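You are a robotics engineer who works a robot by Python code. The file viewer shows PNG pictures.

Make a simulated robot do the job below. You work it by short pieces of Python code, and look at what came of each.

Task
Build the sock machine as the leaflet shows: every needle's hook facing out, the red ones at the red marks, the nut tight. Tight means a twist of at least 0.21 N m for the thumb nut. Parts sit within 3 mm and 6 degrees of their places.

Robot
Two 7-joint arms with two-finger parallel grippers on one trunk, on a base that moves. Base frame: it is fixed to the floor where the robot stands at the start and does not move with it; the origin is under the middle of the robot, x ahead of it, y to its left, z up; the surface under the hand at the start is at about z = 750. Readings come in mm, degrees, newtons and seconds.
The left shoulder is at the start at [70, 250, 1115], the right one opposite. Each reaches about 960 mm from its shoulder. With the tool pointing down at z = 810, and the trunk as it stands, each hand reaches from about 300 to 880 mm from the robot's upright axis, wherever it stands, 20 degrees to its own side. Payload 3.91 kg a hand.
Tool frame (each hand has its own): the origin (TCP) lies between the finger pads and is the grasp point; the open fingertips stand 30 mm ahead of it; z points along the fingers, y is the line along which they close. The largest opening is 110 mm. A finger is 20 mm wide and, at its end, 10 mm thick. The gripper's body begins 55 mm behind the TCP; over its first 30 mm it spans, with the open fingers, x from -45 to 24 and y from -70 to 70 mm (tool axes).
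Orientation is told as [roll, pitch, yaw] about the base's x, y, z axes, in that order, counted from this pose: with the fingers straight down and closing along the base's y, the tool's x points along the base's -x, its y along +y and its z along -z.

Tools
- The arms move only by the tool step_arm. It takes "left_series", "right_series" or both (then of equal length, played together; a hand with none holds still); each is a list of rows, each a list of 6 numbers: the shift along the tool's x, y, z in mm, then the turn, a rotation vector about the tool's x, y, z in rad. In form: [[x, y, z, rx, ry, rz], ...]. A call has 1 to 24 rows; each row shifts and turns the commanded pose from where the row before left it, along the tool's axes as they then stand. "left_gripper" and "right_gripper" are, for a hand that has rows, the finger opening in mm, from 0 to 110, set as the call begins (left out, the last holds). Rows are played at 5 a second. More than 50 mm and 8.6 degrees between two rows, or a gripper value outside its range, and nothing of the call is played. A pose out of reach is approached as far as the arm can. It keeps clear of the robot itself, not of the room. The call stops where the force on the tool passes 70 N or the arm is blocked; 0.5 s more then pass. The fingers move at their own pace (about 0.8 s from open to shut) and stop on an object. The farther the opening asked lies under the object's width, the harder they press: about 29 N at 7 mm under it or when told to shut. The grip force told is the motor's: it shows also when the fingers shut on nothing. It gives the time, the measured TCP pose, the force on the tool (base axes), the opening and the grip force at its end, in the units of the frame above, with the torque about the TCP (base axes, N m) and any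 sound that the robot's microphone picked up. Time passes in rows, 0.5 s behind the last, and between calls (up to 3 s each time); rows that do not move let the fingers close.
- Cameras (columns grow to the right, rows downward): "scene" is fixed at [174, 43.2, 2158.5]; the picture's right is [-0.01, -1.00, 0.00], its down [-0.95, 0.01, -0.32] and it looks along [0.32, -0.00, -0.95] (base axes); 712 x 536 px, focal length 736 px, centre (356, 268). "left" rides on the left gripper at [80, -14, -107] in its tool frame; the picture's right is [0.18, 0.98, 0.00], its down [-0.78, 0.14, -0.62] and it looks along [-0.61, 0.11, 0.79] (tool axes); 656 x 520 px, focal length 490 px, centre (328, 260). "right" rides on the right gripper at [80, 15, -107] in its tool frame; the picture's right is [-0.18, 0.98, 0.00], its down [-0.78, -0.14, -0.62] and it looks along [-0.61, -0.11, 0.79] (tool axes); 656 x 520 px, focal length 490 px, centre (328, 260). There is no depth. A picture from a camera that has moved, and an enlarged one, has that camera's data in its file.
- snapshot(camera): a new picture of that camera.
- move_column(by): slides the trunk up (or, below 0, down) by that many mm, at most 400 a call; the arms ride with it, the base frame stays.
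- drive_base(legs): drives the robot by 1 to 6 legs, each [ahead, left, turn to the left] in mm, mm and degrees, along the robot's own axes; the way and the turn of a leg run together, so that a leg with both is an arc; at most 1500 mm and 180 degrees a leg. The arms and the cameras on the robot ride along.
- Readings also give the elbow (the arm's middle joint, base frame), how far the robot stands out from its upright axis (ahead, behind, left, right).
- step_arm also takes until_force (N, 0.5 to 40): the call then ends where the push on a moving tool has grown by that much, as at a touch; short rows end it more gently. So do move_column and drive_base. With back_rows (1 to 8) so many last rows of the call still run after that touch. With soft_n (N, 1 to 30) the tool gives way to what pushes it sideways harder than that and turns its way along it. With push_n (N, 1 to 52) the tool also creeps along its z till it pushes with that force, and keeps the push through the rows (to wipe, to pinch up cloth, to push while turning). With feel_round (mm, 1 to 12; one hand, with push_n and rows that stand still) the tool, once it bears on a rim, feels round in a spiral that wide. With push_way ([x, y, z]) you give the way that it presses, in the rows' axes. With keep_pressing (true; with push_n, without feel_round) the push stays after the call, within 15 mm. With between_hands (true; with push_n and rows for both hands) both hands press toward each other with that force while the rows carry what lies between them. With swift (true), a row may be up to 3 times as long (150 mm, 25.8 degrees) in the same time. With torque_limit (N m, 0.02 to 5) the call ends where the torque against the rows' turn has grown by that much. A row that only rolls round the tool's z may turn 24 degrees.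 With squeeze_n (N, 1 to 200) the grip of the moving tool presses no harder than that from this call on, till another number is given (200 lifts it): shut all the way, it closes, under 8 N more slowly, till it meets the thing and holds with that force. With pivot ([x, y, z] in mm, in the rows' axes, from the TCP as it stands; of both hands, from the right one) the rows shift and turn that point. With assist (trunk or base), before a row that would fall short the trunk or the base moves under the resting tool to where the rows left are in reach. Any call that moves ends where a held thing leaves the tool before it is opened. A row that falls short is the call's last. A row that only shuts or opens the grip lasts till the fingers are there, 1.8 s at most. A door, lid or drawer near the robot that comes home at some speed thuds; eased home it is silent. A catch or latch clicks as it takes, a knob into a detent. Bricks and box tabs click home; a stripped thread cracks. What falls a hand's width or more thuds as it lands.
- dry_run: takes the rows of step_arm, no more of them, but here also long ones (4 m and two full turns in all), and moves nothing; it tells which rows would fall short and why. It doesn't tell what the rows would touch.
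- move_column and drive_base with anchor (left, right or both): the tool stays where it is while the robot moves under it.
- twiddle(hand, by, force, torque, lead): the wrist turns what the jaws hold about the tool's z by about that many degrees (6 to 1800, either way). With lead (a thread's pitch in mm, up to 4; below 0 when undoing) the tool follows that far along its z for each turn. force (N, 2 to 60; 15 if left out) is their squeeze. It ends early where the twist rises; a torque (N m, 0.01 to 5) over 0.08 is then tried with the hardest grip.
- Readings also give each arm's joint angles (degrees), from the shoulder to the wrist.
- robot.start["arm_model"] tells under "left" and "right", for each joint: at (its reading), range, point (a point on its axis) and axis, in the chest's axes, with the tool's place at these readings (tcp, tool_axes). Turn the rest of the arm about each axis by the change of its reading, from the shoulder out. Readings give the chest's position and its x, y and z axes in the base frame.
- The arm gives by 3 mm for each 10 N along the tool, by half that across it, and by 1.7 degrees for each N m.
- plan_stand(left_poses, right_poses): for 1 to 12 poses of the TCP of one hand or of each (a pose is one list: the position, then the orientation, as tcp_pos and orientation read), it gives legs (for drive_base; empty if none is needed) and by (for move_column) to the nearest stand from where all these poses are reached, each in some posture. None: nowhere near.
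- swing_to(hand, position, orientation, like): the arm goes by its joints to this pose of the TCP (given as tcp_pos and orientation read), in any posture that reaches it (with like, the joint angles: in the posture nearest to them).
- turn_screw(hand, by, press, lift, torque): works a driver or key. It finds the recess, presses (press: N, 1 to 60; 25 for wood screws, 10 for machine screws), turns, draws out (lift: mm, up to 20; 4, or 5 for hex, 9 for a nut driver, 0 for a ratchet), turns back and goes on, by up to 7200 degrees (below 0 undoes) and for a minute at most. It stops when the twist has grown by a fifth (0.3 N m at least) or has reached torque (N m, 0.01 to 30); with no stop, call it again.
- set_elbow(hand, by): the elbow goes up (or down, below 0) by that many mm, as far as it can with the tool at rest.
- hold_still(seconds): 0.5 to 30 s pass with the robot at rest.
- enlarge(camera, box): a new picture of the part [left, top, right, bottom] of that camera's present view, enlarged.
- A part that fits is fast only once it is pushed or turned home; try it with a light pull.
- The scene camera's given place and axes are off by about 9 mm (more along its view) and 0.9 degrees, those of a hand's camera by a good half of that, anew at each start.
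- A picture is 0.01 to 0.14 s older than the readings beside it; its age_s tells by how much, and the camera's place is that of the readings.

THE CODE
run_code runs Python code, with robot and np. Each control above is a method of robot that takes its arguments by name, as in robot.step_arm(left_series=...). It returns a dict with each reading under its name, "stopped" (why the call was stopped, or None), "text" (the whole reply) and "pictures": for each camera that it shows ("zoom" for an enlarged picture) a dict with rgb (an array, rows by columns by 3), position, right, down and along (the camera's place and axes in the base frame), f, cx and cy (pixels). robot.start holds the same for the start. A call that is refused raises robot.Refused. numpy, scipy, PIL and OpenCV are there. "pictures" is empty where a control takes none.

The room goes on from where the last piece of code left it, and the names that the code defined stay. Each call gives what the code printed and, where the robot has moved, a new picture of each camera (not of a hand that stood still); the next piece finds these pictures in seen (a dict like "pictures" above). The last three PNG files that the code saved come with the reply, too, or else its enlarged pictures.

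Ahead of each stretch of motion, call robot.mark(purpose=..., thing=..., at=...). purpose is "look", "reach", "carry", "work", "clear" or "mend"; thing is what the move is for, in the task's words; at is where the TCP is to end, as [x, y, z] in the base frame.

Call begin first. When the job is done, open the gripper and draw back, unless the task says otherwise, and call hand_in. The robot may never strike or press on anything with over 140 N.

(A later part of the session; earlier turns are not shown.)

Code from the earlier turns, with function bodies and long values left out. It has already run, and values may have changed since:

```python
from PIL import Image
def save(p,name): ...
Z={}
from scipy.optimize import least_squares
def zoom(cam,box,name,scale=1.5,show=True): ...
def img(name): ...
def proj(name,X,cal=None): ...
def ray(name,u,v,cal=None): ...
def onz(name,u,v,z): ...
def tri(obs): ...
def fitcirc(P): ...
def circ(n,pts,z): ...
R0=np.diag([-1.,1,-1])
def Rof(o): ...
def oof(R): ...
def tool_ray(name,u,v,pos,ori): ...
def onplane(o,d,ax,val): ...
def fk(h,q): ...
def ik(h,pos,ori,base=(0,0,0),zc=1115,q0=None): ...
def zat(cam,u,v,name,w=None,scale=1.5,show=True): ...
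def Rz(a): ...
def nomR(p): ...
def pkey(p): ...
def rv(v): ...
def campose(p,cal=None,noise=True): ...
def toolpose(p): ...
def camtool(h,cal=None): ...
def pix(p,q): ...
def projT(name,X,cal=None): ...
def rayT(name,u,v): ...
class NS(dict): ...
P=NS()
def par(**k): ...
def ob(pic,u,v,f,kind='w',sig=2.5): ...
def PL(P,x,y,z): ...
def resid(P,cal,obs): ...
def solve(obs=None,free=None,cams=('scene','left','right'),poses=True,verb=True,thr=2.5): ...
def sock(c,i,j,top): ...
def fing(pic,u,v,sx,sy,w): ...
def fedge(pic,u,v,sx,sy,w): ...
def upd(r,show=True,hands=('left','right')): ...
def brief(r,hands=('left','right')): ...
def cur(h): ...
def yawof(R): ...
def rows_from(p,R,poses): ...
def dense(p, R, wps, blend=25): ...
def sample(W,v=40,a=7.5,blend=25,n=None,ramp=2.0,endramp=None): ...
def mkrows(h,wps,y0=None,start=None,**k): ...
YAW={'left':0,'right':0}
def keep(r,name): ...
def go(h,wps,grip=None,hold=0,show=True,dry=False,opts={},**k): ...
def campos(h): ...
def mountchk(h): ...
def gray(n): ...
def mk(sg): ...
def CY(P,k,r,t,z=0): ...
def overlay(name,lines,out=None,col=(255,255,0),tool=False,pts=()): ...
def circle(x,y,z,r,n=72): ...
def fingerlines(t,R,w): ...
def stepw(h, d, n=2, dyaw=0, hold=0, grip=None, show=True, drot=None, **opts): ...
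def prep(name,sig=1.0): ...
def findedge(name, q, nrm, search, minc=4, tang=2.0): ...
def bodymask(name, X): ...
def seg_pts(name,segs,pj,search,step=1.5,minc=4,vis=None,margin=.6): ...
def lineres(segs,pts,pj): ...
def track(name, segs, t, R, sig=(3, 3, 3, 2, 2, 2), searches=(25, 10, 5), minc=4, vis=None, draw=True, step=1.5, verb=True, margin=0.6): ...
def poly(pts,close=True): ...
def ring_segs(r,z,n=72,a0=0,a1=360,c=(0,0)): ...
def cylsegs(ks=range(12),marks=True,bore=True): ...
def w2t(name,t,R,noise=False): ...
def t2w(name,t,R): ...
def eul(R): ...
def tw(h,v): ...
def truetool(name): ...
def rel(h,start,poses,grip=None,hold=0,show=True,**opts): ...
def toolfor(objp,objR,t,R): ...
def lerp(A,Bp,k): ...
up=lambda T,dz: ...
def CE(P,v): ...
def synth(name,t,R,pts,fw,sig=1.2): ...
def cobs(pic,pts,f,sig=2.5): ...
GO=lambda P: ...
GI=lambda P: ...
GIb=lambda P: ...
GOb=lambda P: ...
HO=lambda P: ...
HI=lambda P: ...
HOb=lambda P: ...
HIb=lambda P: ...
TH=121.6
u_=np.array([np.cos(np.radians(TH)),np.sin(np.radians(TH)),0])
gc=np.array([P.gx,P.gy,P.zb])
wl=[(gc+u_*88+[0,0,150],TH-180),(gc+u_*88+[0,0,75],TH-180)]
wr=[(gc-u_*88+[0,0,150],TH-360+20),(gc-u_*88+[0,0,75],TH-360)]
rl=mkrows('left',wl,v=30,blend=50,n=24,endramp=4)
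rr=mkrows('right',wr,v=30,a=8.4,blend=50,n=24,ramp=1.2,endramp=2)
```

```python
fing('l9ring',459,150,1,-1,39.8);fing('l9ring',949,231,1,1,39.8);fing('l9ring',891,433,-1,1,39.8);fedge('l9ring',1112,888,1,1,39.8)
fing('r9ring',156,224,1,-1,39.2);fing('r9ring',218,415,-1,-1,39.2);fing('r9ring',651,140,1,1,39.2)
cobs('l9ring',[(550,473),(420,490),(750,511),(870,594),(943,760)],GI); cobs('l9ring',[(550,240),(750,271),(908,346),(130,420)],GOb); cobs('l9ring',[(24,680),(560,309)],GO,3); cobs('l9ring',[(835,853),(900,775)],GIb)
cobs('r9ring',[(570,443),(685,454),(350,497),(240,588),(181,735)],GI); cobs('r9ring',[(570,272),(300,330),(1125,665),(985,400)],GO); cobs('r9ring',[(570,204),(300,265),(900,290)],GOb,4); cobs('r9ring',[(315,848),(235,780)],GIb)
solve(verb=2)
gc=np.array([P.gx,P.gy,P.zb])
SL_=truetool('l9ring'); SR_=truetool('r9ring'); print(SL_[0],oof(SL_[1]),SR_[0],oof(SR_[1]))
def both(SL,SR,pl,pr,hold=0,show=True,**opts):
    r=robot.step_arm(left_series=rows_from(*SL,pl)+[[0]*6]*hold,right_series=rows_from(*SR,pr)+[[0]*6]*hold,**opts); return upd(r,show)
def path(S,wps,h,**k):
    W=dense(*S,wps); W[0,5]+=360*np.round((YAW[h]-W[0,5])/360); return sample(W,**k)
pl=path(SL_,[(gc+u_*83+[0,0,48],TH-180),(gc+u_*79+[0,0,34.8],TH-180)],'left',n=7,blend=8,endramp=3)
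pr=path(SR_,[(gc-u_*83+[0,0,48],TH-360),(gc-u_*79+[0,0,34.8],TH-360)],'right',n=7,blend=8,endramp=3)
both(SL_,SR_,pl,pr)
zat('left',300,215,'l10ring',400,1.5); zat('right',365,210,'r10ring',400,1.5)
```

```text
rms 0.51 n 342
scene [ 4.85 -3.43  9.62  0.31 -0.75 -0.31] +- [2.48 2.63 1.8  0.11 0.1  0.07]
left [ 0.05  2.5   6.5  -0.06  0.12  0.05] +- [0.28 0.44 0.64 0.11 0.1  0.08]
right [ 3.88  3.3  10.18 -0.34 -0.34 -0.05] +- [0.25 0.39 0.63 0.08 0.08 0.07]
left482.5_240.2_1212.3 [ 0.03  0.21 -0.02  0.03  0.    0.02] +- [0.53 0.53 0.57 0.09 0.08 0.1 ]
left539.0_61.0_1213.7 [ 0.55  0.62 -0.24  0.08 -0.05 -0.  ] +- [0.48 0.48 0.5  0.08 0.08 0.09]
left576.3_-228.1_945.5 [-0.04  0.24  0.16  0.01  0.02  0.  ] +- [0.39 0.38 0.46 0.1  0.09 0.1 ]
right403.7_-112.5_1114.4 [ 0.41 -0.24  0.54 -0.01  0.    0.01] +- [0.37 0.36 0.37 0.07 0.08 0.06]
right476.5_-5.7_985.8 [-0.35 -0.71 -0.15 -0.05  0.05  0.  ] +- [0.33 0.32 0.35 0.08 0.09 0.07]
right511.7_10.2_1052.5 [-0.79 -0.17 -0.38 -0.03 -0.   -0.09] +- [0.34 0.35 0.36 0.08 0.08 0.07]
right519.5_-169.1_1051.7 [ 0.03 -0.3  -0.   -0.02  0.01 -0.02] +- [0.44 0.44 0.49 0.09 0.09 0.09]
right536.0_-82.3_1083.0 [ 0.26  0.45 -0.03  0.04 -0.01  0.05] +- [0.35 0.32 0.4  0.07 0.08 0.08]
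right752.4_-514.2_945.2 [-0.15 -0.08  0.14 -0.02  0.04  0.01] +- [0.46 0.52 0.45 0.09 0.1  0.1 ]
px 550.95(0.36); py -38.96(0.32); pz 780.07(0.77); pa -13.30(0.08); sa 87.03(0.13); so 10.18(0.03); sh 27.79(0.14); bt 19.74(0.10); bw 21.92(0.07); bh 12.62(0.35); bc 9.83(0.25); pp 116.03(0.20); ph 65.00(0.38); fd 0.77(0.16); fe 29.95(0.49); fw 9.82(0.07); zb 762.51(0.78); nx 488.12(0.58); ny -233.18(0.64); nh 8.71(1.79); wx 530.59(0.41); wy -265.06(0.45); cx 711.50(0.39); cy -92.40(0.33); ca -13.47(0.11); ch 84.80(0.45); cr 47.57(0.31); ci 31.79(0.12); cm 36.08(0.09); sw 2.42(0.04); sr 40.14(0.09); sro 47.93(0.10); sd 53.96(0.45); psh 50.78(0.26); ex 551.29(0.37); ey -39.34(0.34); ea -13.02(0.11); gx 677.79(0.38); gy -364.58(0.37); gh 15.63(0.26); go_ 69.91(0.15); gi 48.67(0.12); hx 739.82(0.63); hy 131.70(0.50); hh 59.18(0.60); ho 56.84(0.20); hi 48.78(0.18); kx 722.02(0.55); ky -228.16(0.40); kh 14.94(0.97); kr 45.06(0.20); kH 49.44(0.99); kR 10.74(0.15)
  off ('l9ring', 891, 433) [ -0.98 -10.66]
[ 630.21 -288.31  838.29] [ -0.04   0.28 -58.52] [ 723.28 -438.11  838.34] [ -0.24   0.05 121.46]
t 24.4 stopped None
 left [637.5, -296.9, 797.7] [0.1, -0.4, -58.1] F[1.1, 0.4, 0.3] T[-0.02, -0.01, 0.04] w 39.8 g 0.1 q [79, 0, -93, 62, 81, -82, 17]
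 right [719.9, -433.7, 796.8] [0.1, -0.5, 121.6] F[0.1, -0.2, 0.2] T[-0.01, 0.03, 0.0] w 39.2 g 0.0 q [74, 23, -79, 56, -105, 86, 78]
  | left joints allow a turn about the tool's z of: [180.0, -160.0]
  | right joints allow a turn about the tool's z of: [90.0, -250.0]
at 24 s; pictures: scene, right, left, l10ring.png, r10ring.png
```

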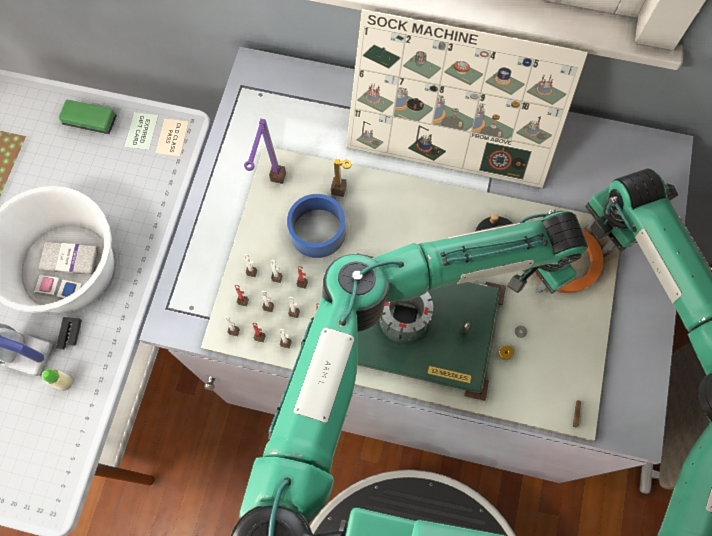

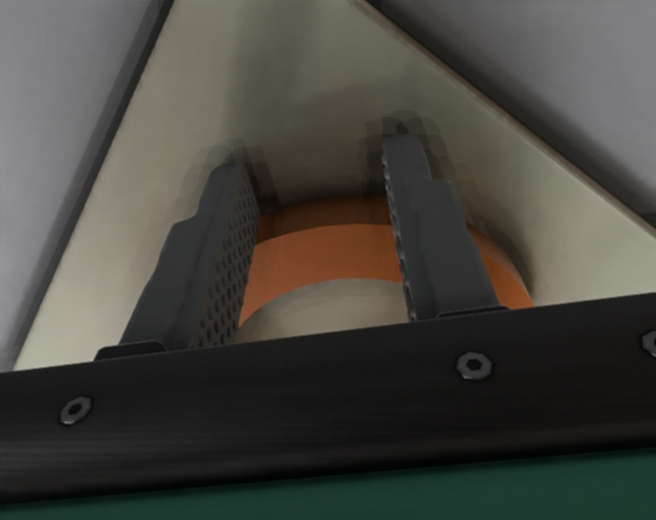

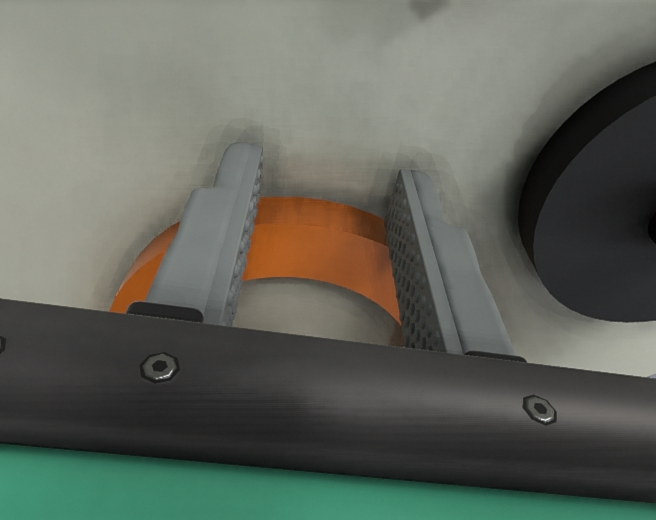

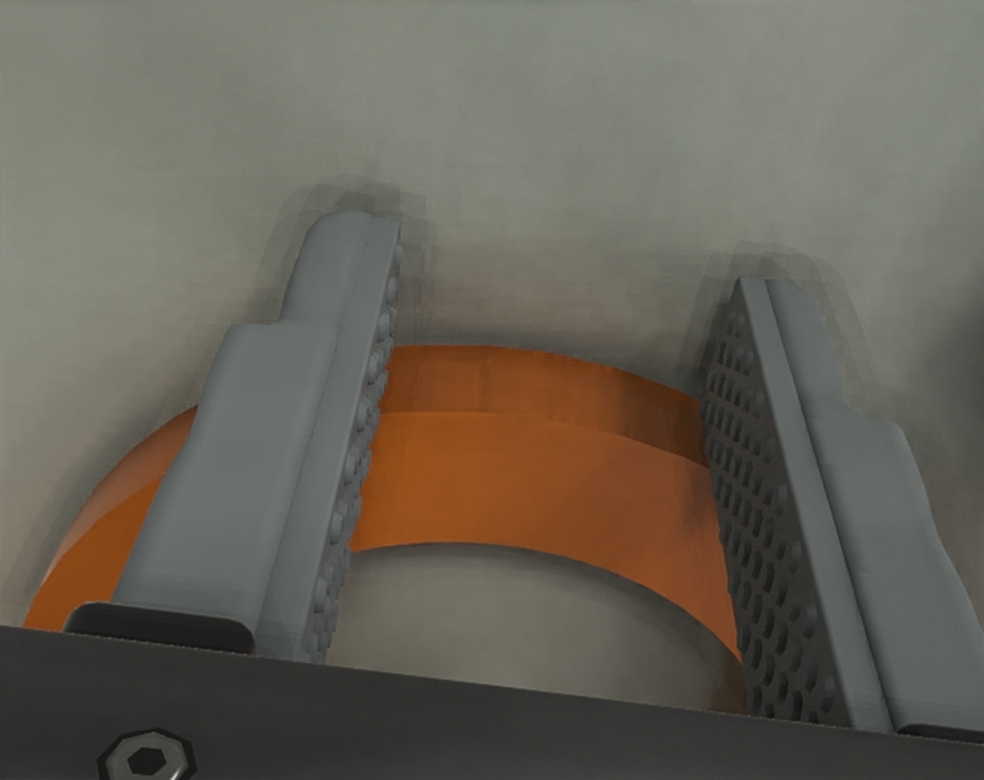

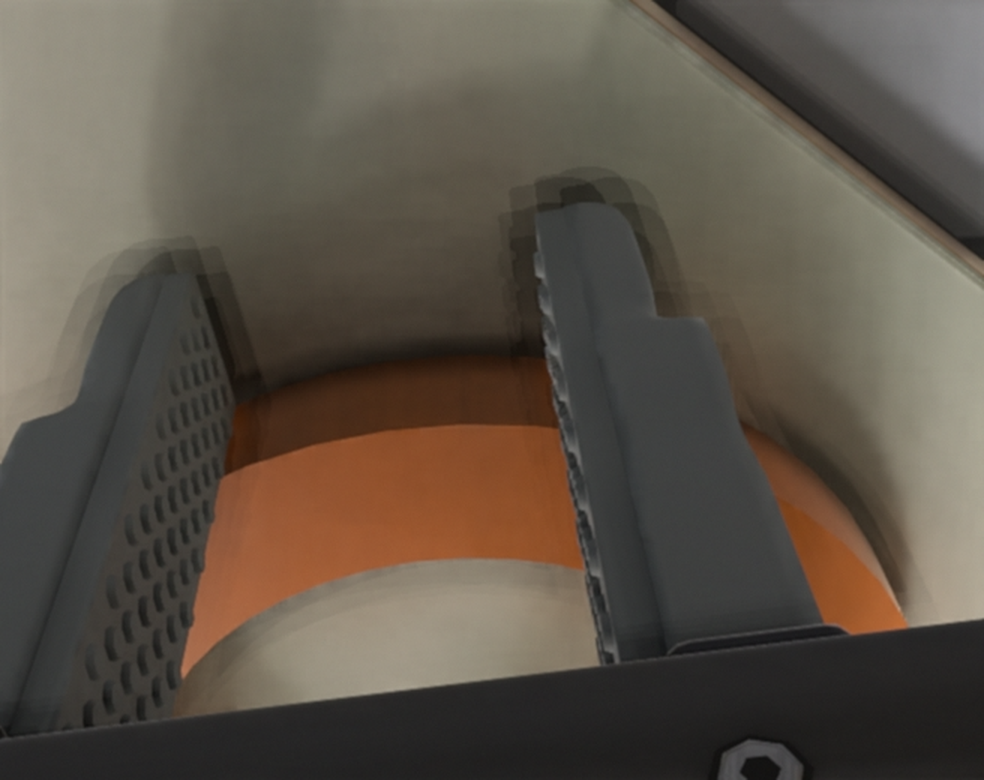

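```python
robot.mark(purpose='carry',thing='orange ring',at=[591,-105,815])
r=upd(robot.step_arm(left_series=[[0]*6]*6,right_series=[[0]*6]*6,push_n=18,between_hands=True,pivot=[-79,0,24]))
zat('left',300,215,'l11ring',400,1.5,show=False); zat('right',365,210,'r11ring',400,1.5,show=False)
def ringsegs(): return ring_segs(P.go_,0,120)+ring_segs(P.gi,0,120)+ring_segs(P.go_,-P.gh,120)
def fingvis(h,w):
    o,_=camtool(h)
    def vis(Xo,X):
        for k in np.linspace(0,1,60):
            q=o+k*(X-o)
            if abs(q[0])<11.5 and -55<q[2]<31 and w/2-1.5<abs(q[1])<w/2+(15 if q[2]>3 else 24): return False
        return True
    return vis
def trackring(n,t=None,R=None,draw=True):
    h=Z[n]['cam']; fv=fingvis(h,40); o,_=camtool(h)
    if t is None: t,R=np.array([-77,0,19.]),R0
    def vis(Xo,X):
        if Xo[2]<-1 and np.dot((o-X)[:2],(X-t)[:2])<0: return False
        return fv(Xo,X)
    return track(n,ringsegs(),t,R,sig=(3,3,3,.7,.7,.01),searches=(25,10,5),vis=vis,draw=draw,minc=2,margin=0)
for n in('l11ring','r11ring'):
    t,R=trackring(n); a,B=t2w(n,t,R); print(t,eul(R@R0),a,eul(B),toolpose(Z[n])[0],oof(toolpose(Z[n])[1]))
```

```text
t 25.8 stopped None
 left [639.2, -301.3, 797.7] [-0.1, 0.8, -58.5] F[-12.2, 14.3, 4.7] T[0.25, 0.27, -0.28] w 40.2 g 1.8 q [79, -2, -93, 59, 82, -83, 15]
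 right [715.6, -430.1, 796.0] [0.0, 0.6, 120.8] F[12.0, -12.0, -1.1] T[-0.31, -0.21, -0.29] w 40.3 g 1.7 q [74, 23, -79, 57, -105, 86, 80]
  | left_mean force: [-9.85, 12.06, 3.27]
  | right_mean force: [8.97, -10.28, -0.87]
  | left joints allow a turn about the tool's z of: [180.0, -160.0]
  | right joints allow a turn about the tool's z of: [90.0, -250.0]
l11ring edge pts 80 inl 80 med 0.14 dx [ 1.6  -0.05  0.41 -0.04 -0.32 -0.  ]
[-75.4   -0.05  19.41] [-0.04 -0.32  0.  ] [ 677.4  -366.15  779.  ] [ -0.06   0.41 -58.5 ] [ 638.2  -302.04  799.37] [ -0.1    0.73 -58.5 ]
r11ring edge pts 101 inl 101 med 0.21 dx [ 1.12 -0.3  -0.55 -0.26 -0.23 -0.  ]
[-75.88  -0.3   18.45] [-0.26 -0.23  0.  ] [ 677.66 -365.88  777.94] [  0.23   0.44 120.69] [ 716.01 -431.09  797.28] [ -0.03   0.67 120.69]
at 26 s; pictures: scene, left, l11ring.png, r11ring.png
```

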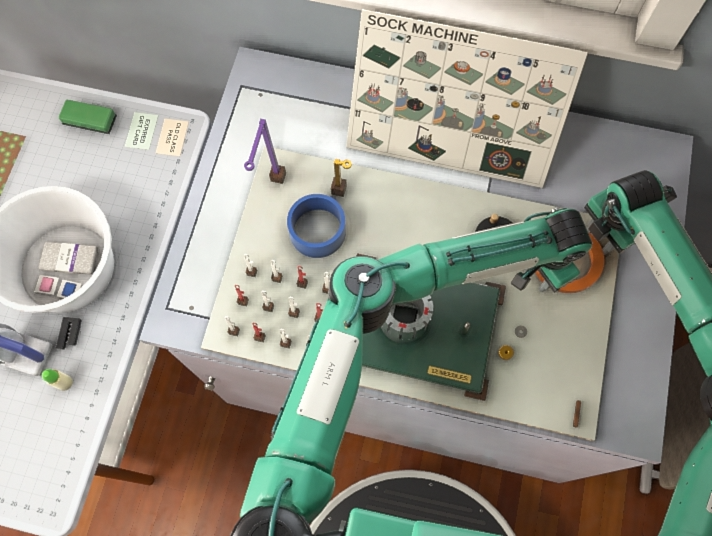

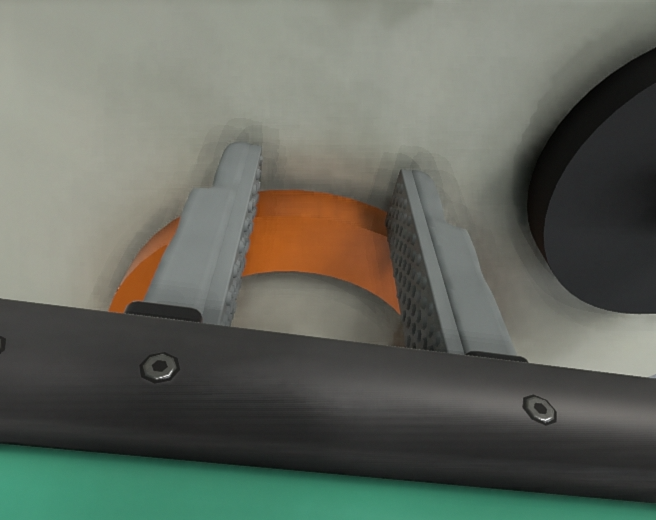

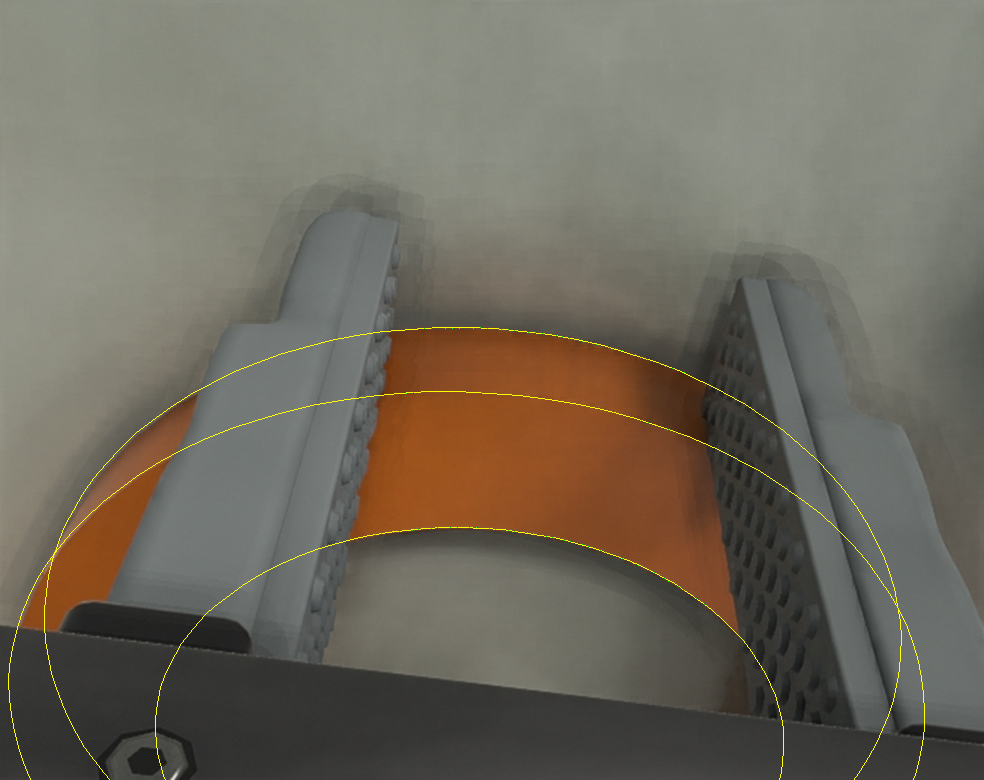

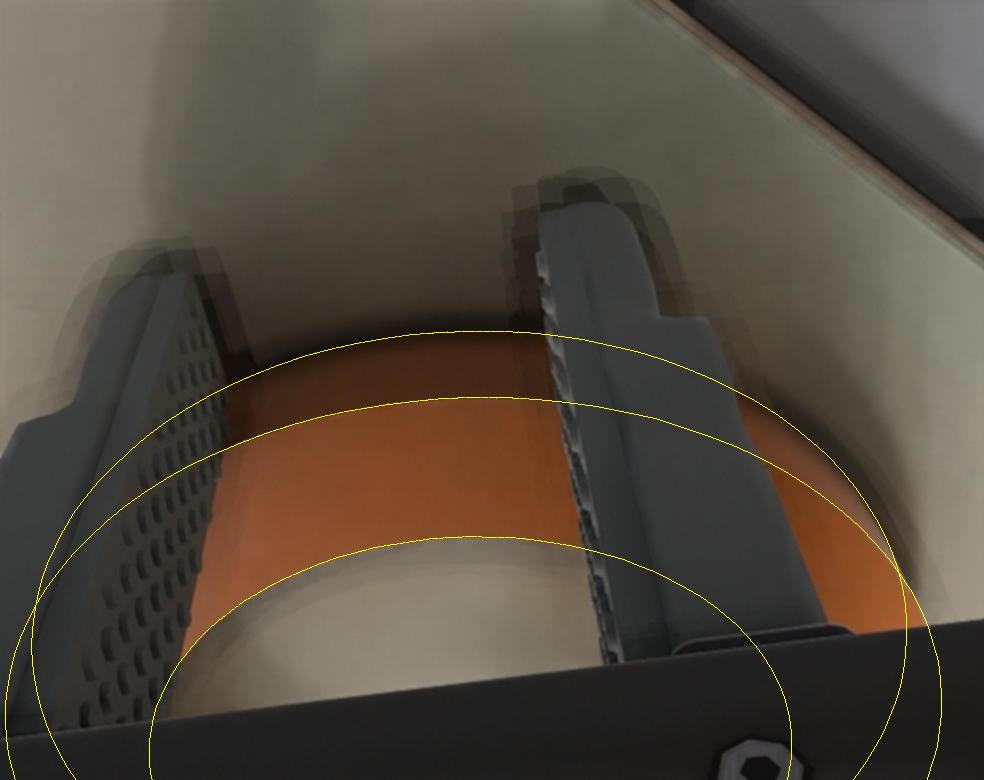

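```python
def ease(n,ramp=3,endramp=4):
    k=np.arange(n)+.5; w=np.minimum(1,np.minimum(k/ramp,(n-k)/endramp)); return np.cumsum(w)/w.sum()
def shiftpath(wps,n,blend=30,ramp=3,endramp=4):
    W=np.array([np.r_[w,0,0,0] for w in [(0,0,0)]+list(wps)],float)
    return [p for p,_ in sample(W,n=n,blend=blend,ramp=ramp,endramp=endramp)]
def carry2(ds,force=18,hold=0,**opts):
    SL,SR=cur('left'),cur('right')
    return both(SL,SR,[(SL[0]+d,SL[1]) for d in ds],[(SR[0]+d,SR[1]) for d in ds],hold=hold,push_n=force,between_hands=True,pivot=[-76,0,24],**opts)
D=np.array([P.ex-677.5,P.ey+366.0,0]); e_=D/np.linalg.norm(D)
carry2(shiftpath([(0,0,60),e_*70+[0,0,115]],14,blend=35))
zat('left',300,215,'l12ring',400,1.5,show=False); zat('right',365,210,'r12ring',400,1.5,show=False)
for n in('l12ring','r12ring'):
    t,R=trackring(n,[-75.5,0,19],R0,draw=False); a,B=t2w(n,t,R); print(t,eul(R@R0),a,eul(B),toolpose(Z[n])[0],oof(toolpose(Z[n])[1]))
```

```text
t 29.0 stopped None
 left [612.2, -236.6, 909.8] [0.2, 0.4, -58.6] F[-10.4, 13.0, -0.3] T[0.28, 0.19, -0.18] w 40.1 g 1.0 q [86, 10, -86, 80, 86, -92, 23]
 right [691.1, -366.6, 911.9] [0.1, 0.6, 120.8] F[11.0, -12.7, -1.5] T[-0.4, -0.24, -0.13] w 39.6 g 0.5 q [81, 24, -76, 70, -102, 97, 92]
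  | left joints allow a turn about the tool's z of: [190.0, -150.0]
  | right joints allow a turn about the tool's z of: [80.0, -260.0]
l12ring edge pts 101 inl 101 med 0.18 dx [-0.26  0.07 -0.19  0.17 -1.31 -0.  ]
[-75.76   0.07  18.81] [ 0.17 -1.31 -0.  ] [ 652.17 -301.31  891.4 ] [ -0.13  -0.79 -58.42] [ 612.51 -236.96  910.89] [  0.05   0.52 -58.42]
r12ring edge pts 103 inl 102 med 0.2 dx [-0.65 -0.07  1.13 -0.13  0.99  0.  ]
[-76.15  -0.07  20.13] [-0.13  0.99 -0.  ] [ 651.87 -300.39  891.98] [  0.2    1.56 120.68] [ 690.58 -365.73  912.88] [  0.07   0.58 120.68]
at 29 s; pictures: scene, right, left, 108_zoom.png, 109_zoom.png
```

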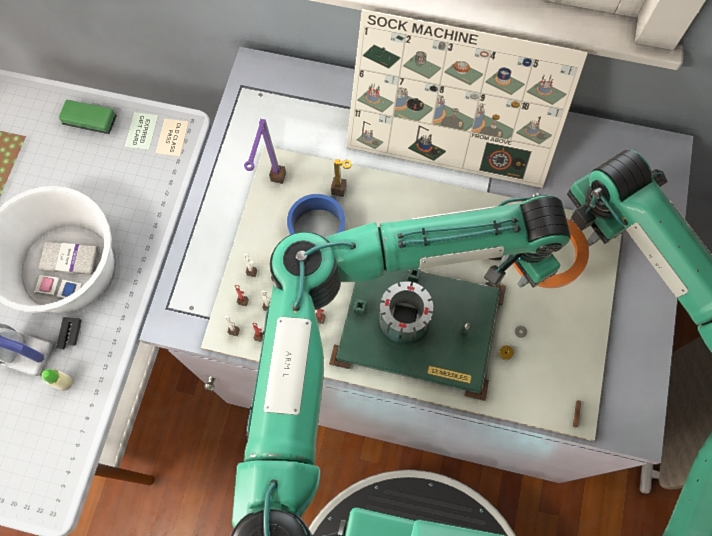

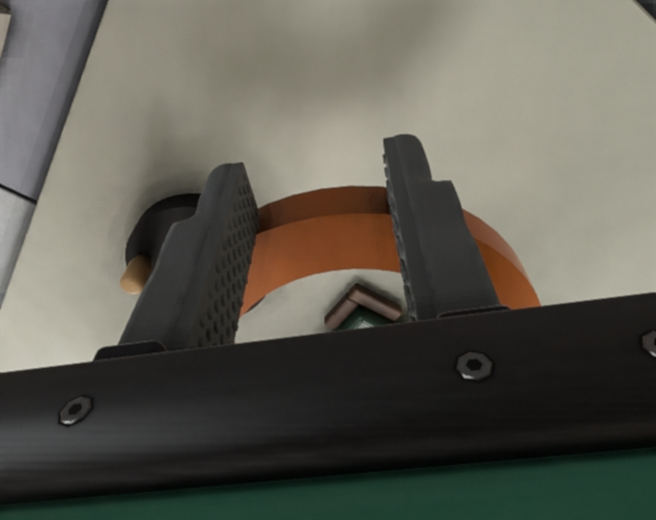

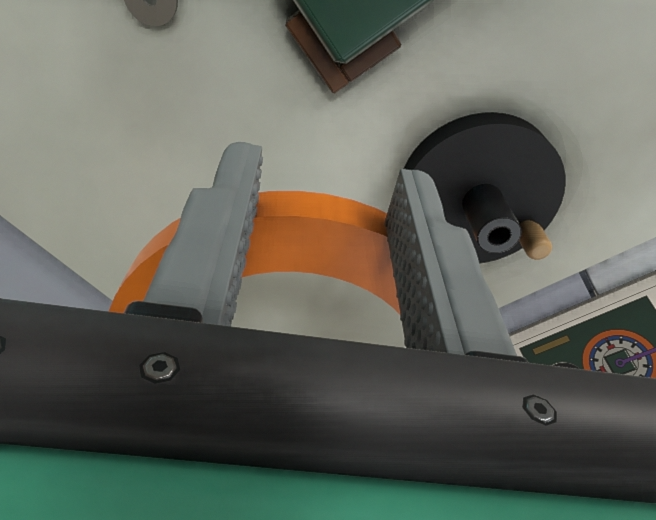

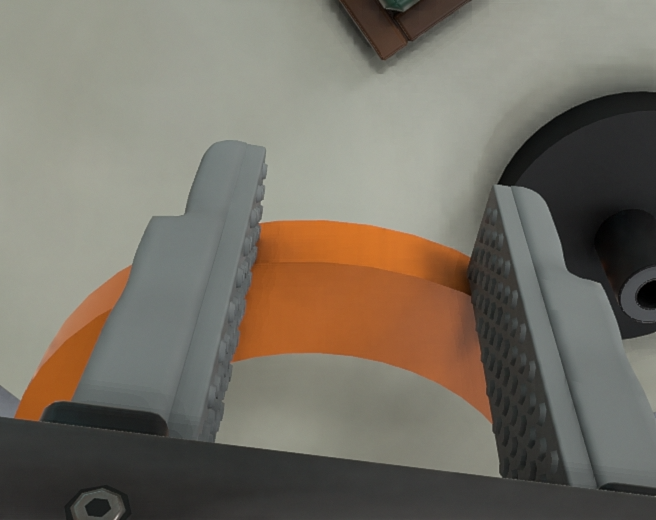

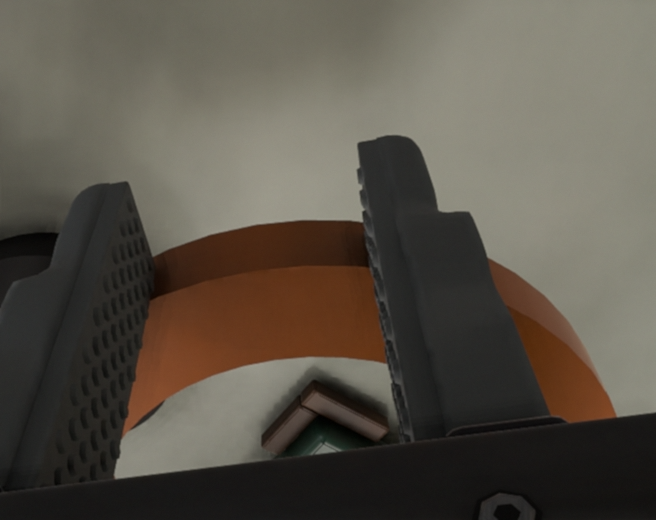

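```python
zat('left',490,190,'l12wheel',200,1.5,show=False)
def carry2(ds,force=18,hold=0,dl=(0,0,0),k=None,**opts):
    SL,SR=cur('left'),cur('right'); n=len(ds); k=k or n; dl=np.array(dl,float)
    return both(SL,SR,[(SL[0]+d+dl/2*min(1,(i+1)/k),SL[1]) for i,d in enumerate(ds)],[(SR[0]+d-dl/2*min(1,(i+1)/k),SR[1]) for i,d in enumerate(ds)],hold=hold,push_n=force,between_hands=True,pivot=[-76,0,24],**opts)
D=np.array([P.ex-652.0,P.ey+300.9,0])
carry2(shiftpath([D*.3+[0,0,8],D*.93+[0,0,8],D+[0,0,-2]],22,blend=15,endramp=6),dl=(0,0,2.4),k=10)
zat('left',300,190,'l13ring',400,1.8,show=False); zat('right',365,190,'r13ring',400,1.8,show=False)
RG={}
for n in('l13ring','r13ring'):
    t,R=trackring(n,[-75.8,0,19.3],R0,draw=False); RG[n]=(t,R); a,B=t2w(n,t,R); print(t,eul(R@R0),a,eul(B),toolpose(Z[n])[0],oof(toolpose(Z[n])[1]))
    img(n).save(n+'.png')
zat('scene',406,305,'s13',130,1.5)
```

```text
t 33.7 stopped None
 left [527.1, -2.4, 908.7] [0.2, -1.8, -58.2] F[-7.6, 11.8, -0.3] T[-0.83, -0.57, -0.03] w 39.9 g 0.1 q [82, 47, -83, 122, 84, -92, 28]
 right [570.9, -73.3, 911.6] [0.3, -1.2, 121.4] F[6.3, -13.1, -1.0] T[0.64, 0.53, 0.02] w 39.4 g 0.1 q [79, 3, -78, 86, -101, 99, 128]
  | left joints allow a turn about the tool's z of: [160.0, -140.0]
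  | right joints allow a turn about the tool's z of: [50.0, -150.0]
  | heard: thud
l13ring edge pts 30 inl 20 med 1.14 dx [-1.23 -2.52  1.38  0.01 -0.21 -0.  ]
[-77.03  -2.52  20.68] [ 0.01 -0.21 -0.  ] [566.4  -68.66 890.74] [  0.08  -2.09 -58.18] [527.57  -1.35 908.9 ] [  0.09  -1.87 -58.18]
r13ring edge pts 24 inl 16 med 1.16 dx [ 1.08  4.96 -0.81 -0.15  0.26  0.  ]
[-74.72   4.96  18.49] [-0.15  0.26 -0.  ] [527.12 -12.94 893.95] [  0.5   -0.91 121.33] [570.5  -74.43 910.88] [  0.34  -1.17 121.33]
at 34 s; pictures: scene, right, left, l13ring.png, r13ring.png, s13.png
```

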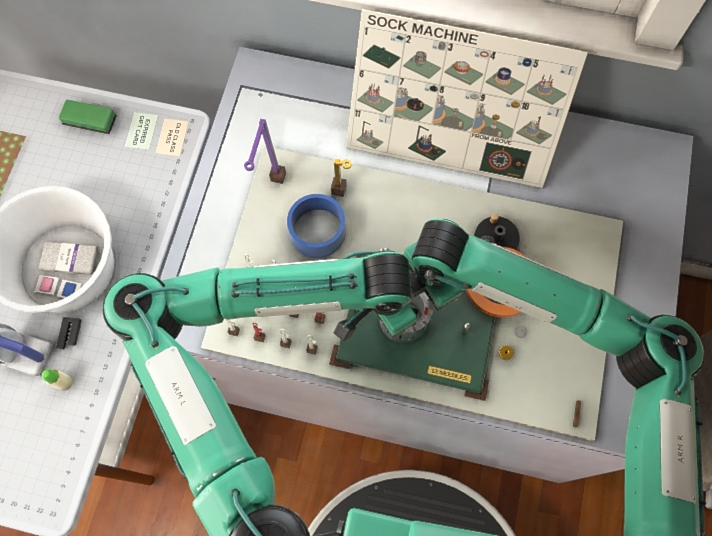

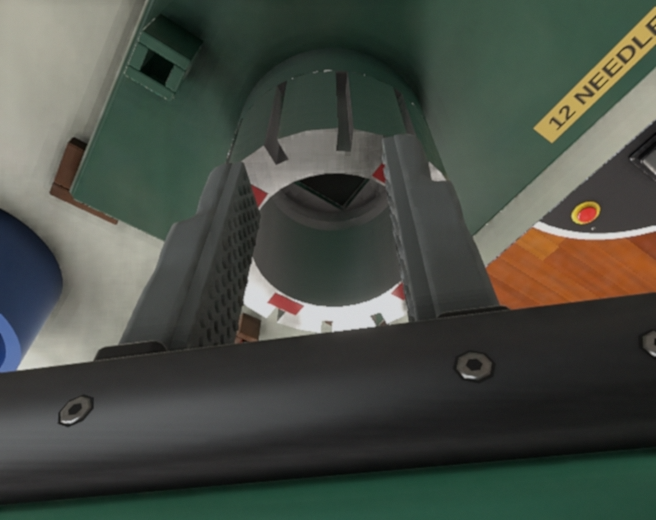

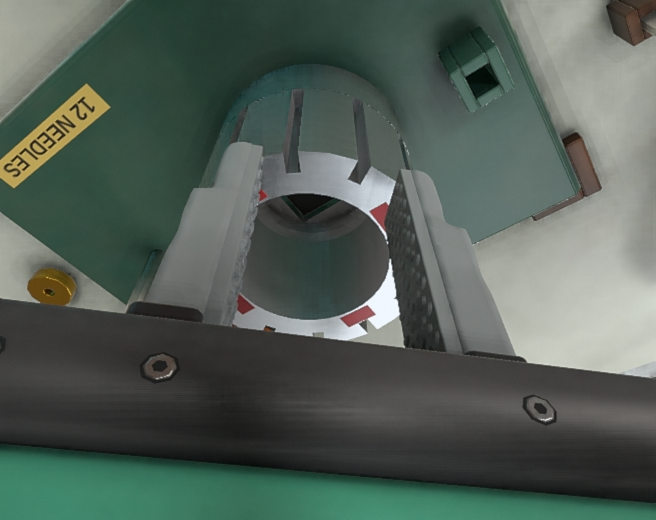

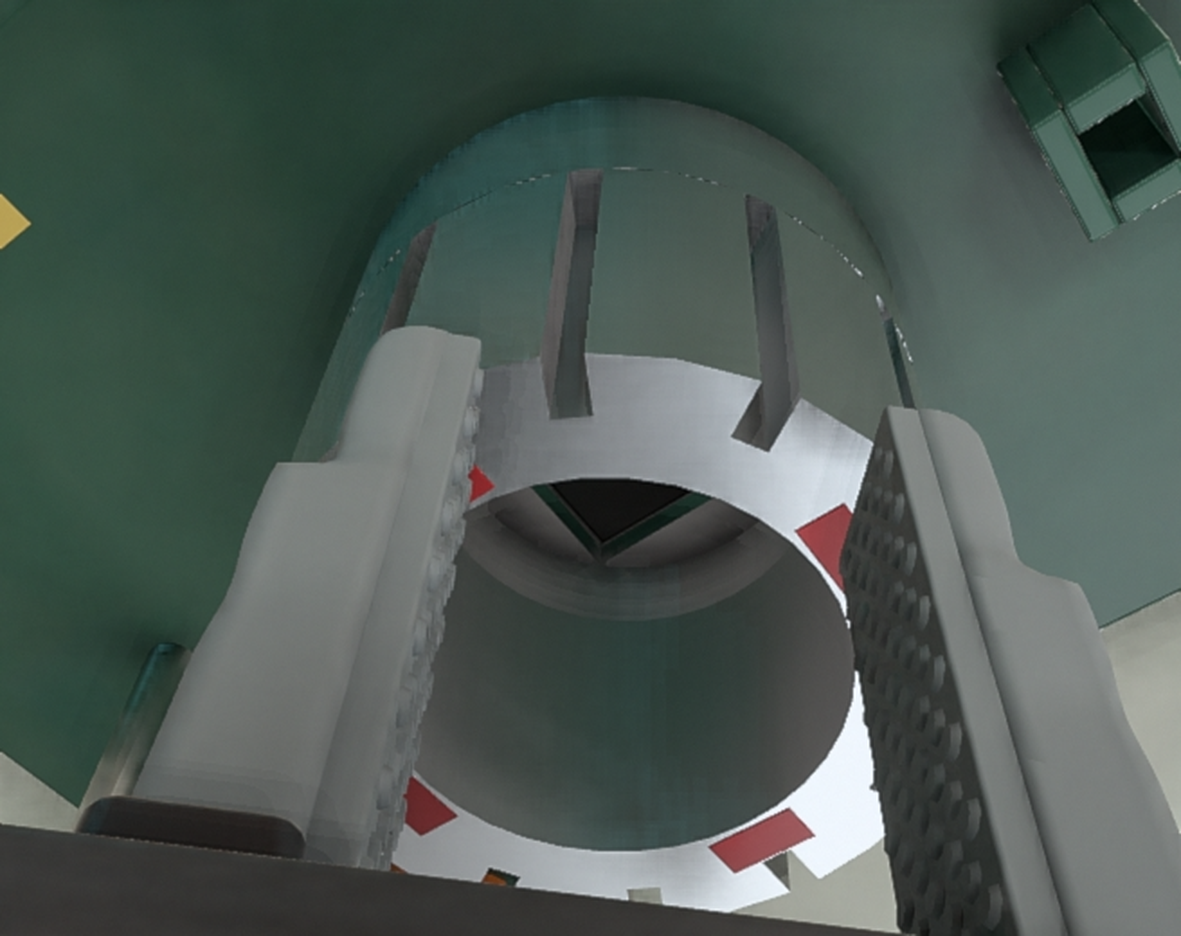

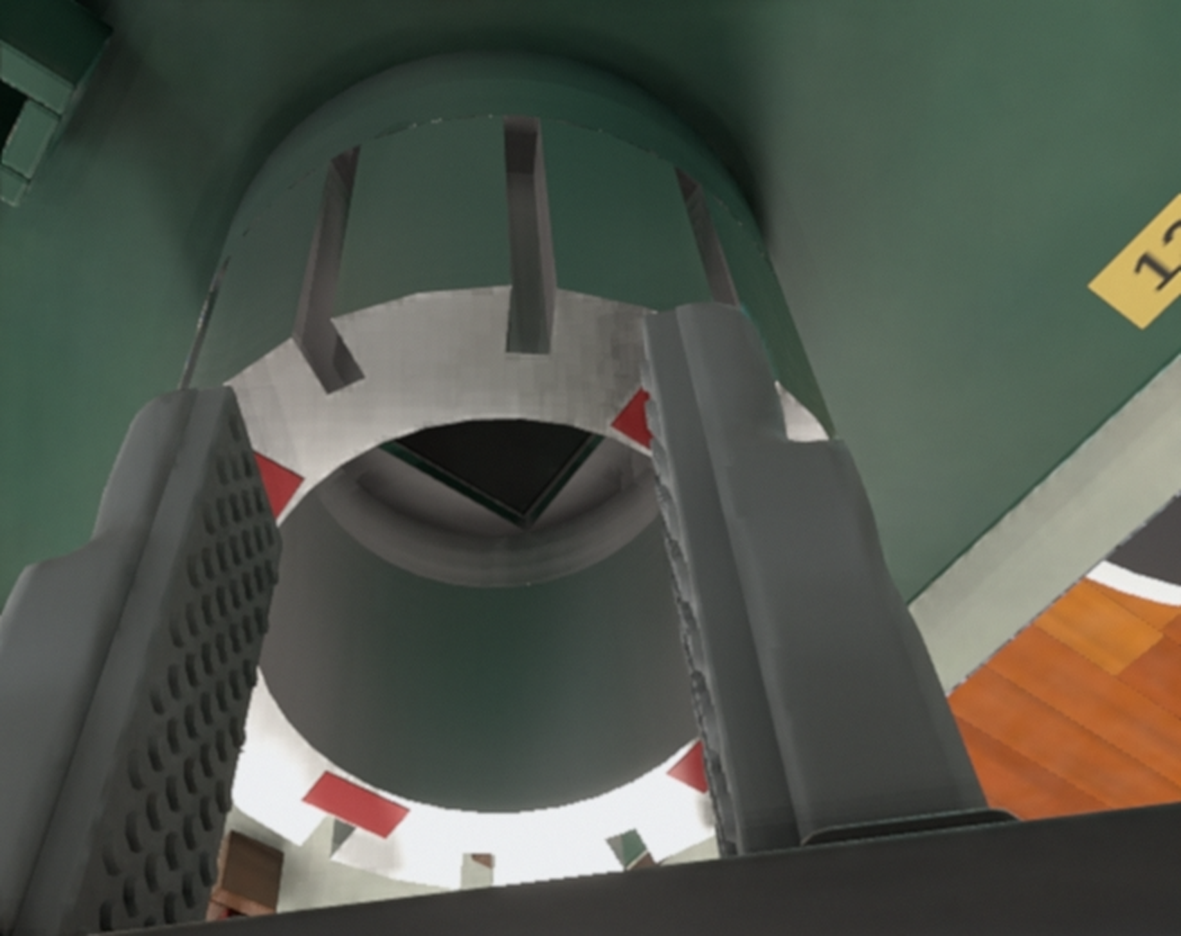

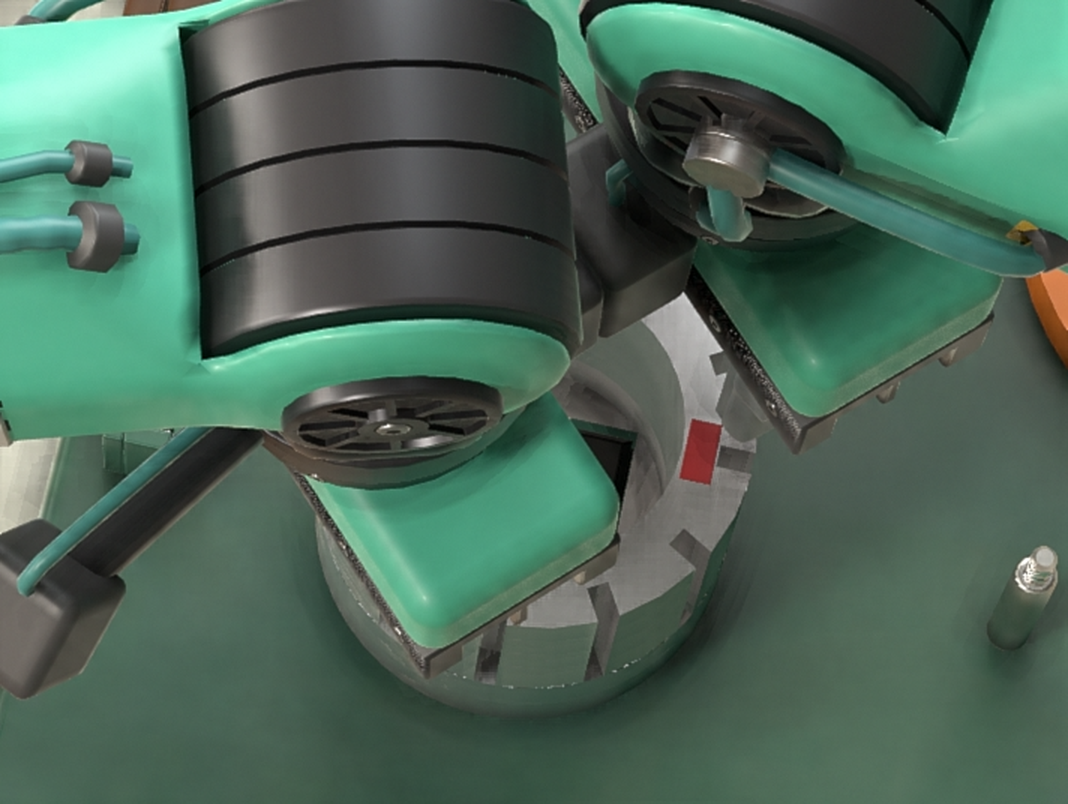

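```python
zat('scene',497,290,'s14',170,1.7)
im=overlay('s14',[circle(P.kx,P.ky,P.zb+P.kh,P.kr),circle(P.wx,P.wy,P.zb+2,11),circle(P.nx,P.ny,P.zb+9,12.5),circle(P.kx,P.ky,P.zb+P.kH,P.kR)],pts=[PL(P,0,-P.pp,P.ph)])
for u,v in [(470,292),(500,318),(521,312),(505,247),(520,255)]: print(onz('S0',u,v,790))
```

```text
[ 602.46 -166.46  790.  ]
[ 550.51 -221.04  790.  ]
[ 562.33 -261.83  790.  ]
[ 695.17 -239.84  790.  ]
[ 678.33 -268.14  790.  ]
at 34 s; pictures: s14.png
```

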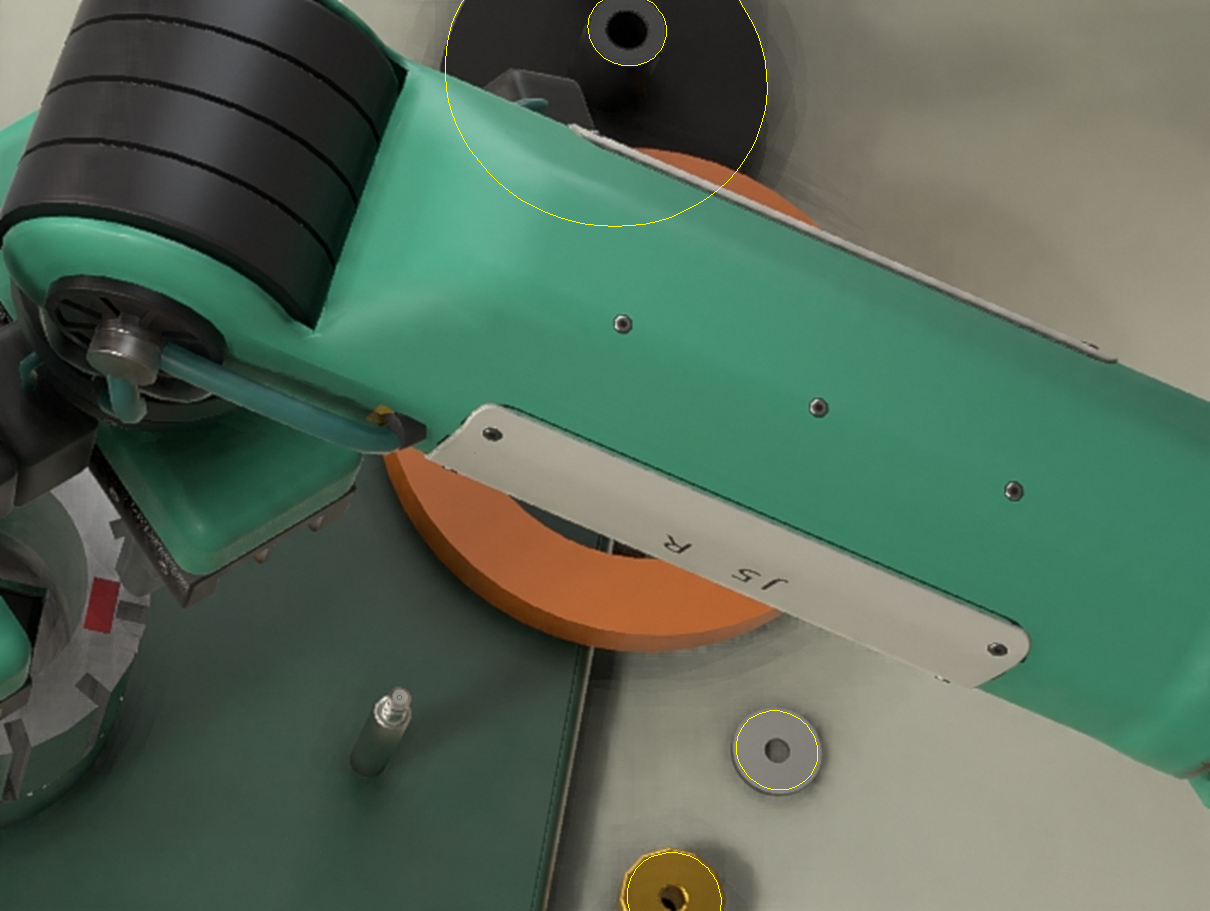

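```python
ptsO=[(640,148),(720,165),(817,228),(397,450),(470,572),(560,620),(650,635),(740,622)]; ptsI=[(510,495),(580,542),(650,558)]
def f(x): return [np.hypot(*(onz('s14',u,v,795)[:2]-x))-P.go_ for u,v in ptsO]+[np.hypot(*(onz('s14',u,v,795)[:2]-x))-P.gi for u,v in ptsI]
s=least_squares(f,[625,-235]); print(s.x,s.fun)
gc=np.array([*s.x,779.5])
robot.mark(purpose='mend',thing='orange ring',at=[float(x) for x in (gc-u_*76+[0,0,33]).round()])
SL_,SR_=cur('left'),cur('right')
N=19
pl=path(SL_,[(SL_[0]+u_*6+[0,0,4],TH-180),(gc+u_*100+[0,0,135],TH-180),(gc+u_*88+[0,0,72],TH-180)],'left',n=N-1,blend=[4,25],ramp=3,endramp=4); pl=[pl[0]]+pl
pr=path(SR_,[(gc-u_*70+[0,0,135],TH-360),(gc-u_*88+[0,0,72],TH-360)],'right',n=N,blend=30,ramp=2,endramp=4)
print([round(float(np.linalg.norm(a[0]-b[0]))) for a,b in zip(pl,pr)]); print([p.round().tolist() for p,_ in pl])
print(robot.dry_run(left_series=rows_from(*SL_,pl),right_series=rows_from(*SR_,pr))['text'])
Image.new('RGB',(8,8)).save('x.png')
```

```text
[ 624.28 -228.29] [-0.3  -0.4  -0.99 -0.94  1.4   0.29 -0.27 -0.11 -0.86 -1.1  -0.46]
[93, 109, 124, 129, 132, 135, 138, 142, 145, 148, 152, 155, 159, 166, 172, 173, 175, 176, 176]
[[526.0, -0.0, 910.0], [526.0, -0.0, 910.0], [526.0, -3.0, 913.0], [530.0, -15.0, 913.0], [534.0, -29.0, 913.0], [539.0, -43.0, 913.0], [544.0, -57.0, 913.0], [548.0, -71.0, 914.0], [553.0, -85.0, 914.0], [557.0, -99.0, 914.0], [562.0, -112.0, 914.0], [566.0, -126.0, 914.0], [571.0, -139.0, 908.0], [574.0, -146.0, 896.0], [575.0, -148.0, 882.0], [576.0, -151.0, 869.0], [577.0, -152.0, 859.0], [578.0, -153.0, 854.0], [578.0, -153.0, 852.0]]
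every row is in reach
at 34 s; pictures: scene, x.png
```

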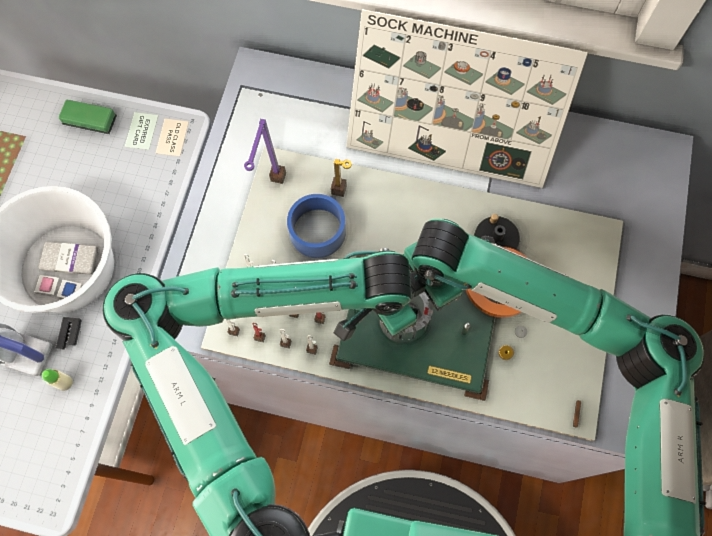

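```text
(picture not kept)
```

```python
both(SL_,SR_,pl,pr)
zat('left',300,225,'l15ring',400,1.5,show=False); zat('right',365,215,'r15ring',400,1.5,show=False)
RG={}
for n in('l15ring','r15ring'):
    t,R=w2t(n,gc+[0,0,P.gh],np.eye(3)); t,R=trackring(n,t,R); RG[n]=(t,R); a,B=t2w(n,t,R); print(t,a,eul(B),toolpose(Z[n])[0],oof(toolpose(Z[n])[1]))
```

```text
t 38.6 stopped None
 left [577.7, -155.9, 846.7] [-0.1, 1.3, -58.3] F[0.4, 0.1, -0.1] T[0.02, 0.01, 0.01] w 39.9 g 0.0 q [78, 22, -87, 96, 80, -91, 27]
 right [668.9, -303.6, 856.3] [-0.2, 1.0, 121.7] F[0.1, 0.2, 0.0] T[-0.01, -0.03, 0.0] w 39.4 g 0.0 q [77, 21, -80, 76, -104, 92, 100]
  | left joints allow a turn about the tool's z of: [200.0, -150.0]
  | right joints allow a turn about the tool's z of: [70.0, -270.0]
l15ring edge pts 120 inl 120 med 0.19 dx [ 0.72 -0.64 -0.68  0.25  1.55  0.  ]
[-86.49   0.39  49.43] [ 623.37 -228.03  795.83] [1.19 1.02 0.01] [ 578.3  -155.73  847.46] [ -0.11   1.46 -58.26]
r15ring edge pts 138 inl 138 med 0.2 dx [-0.44  0.7   0.72  0.05 -0.78 -0.  ]
[-88.29  -1.37  60.26] [ 623.45 -228.29  794.4 ] [0.69 0.36 0.  ] [ 667.96 -303.26  856.26] [  0.01   1.04 121.59]
at 39 s; pictures: scene, right, left, l15ring.png, r15ring.png
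```

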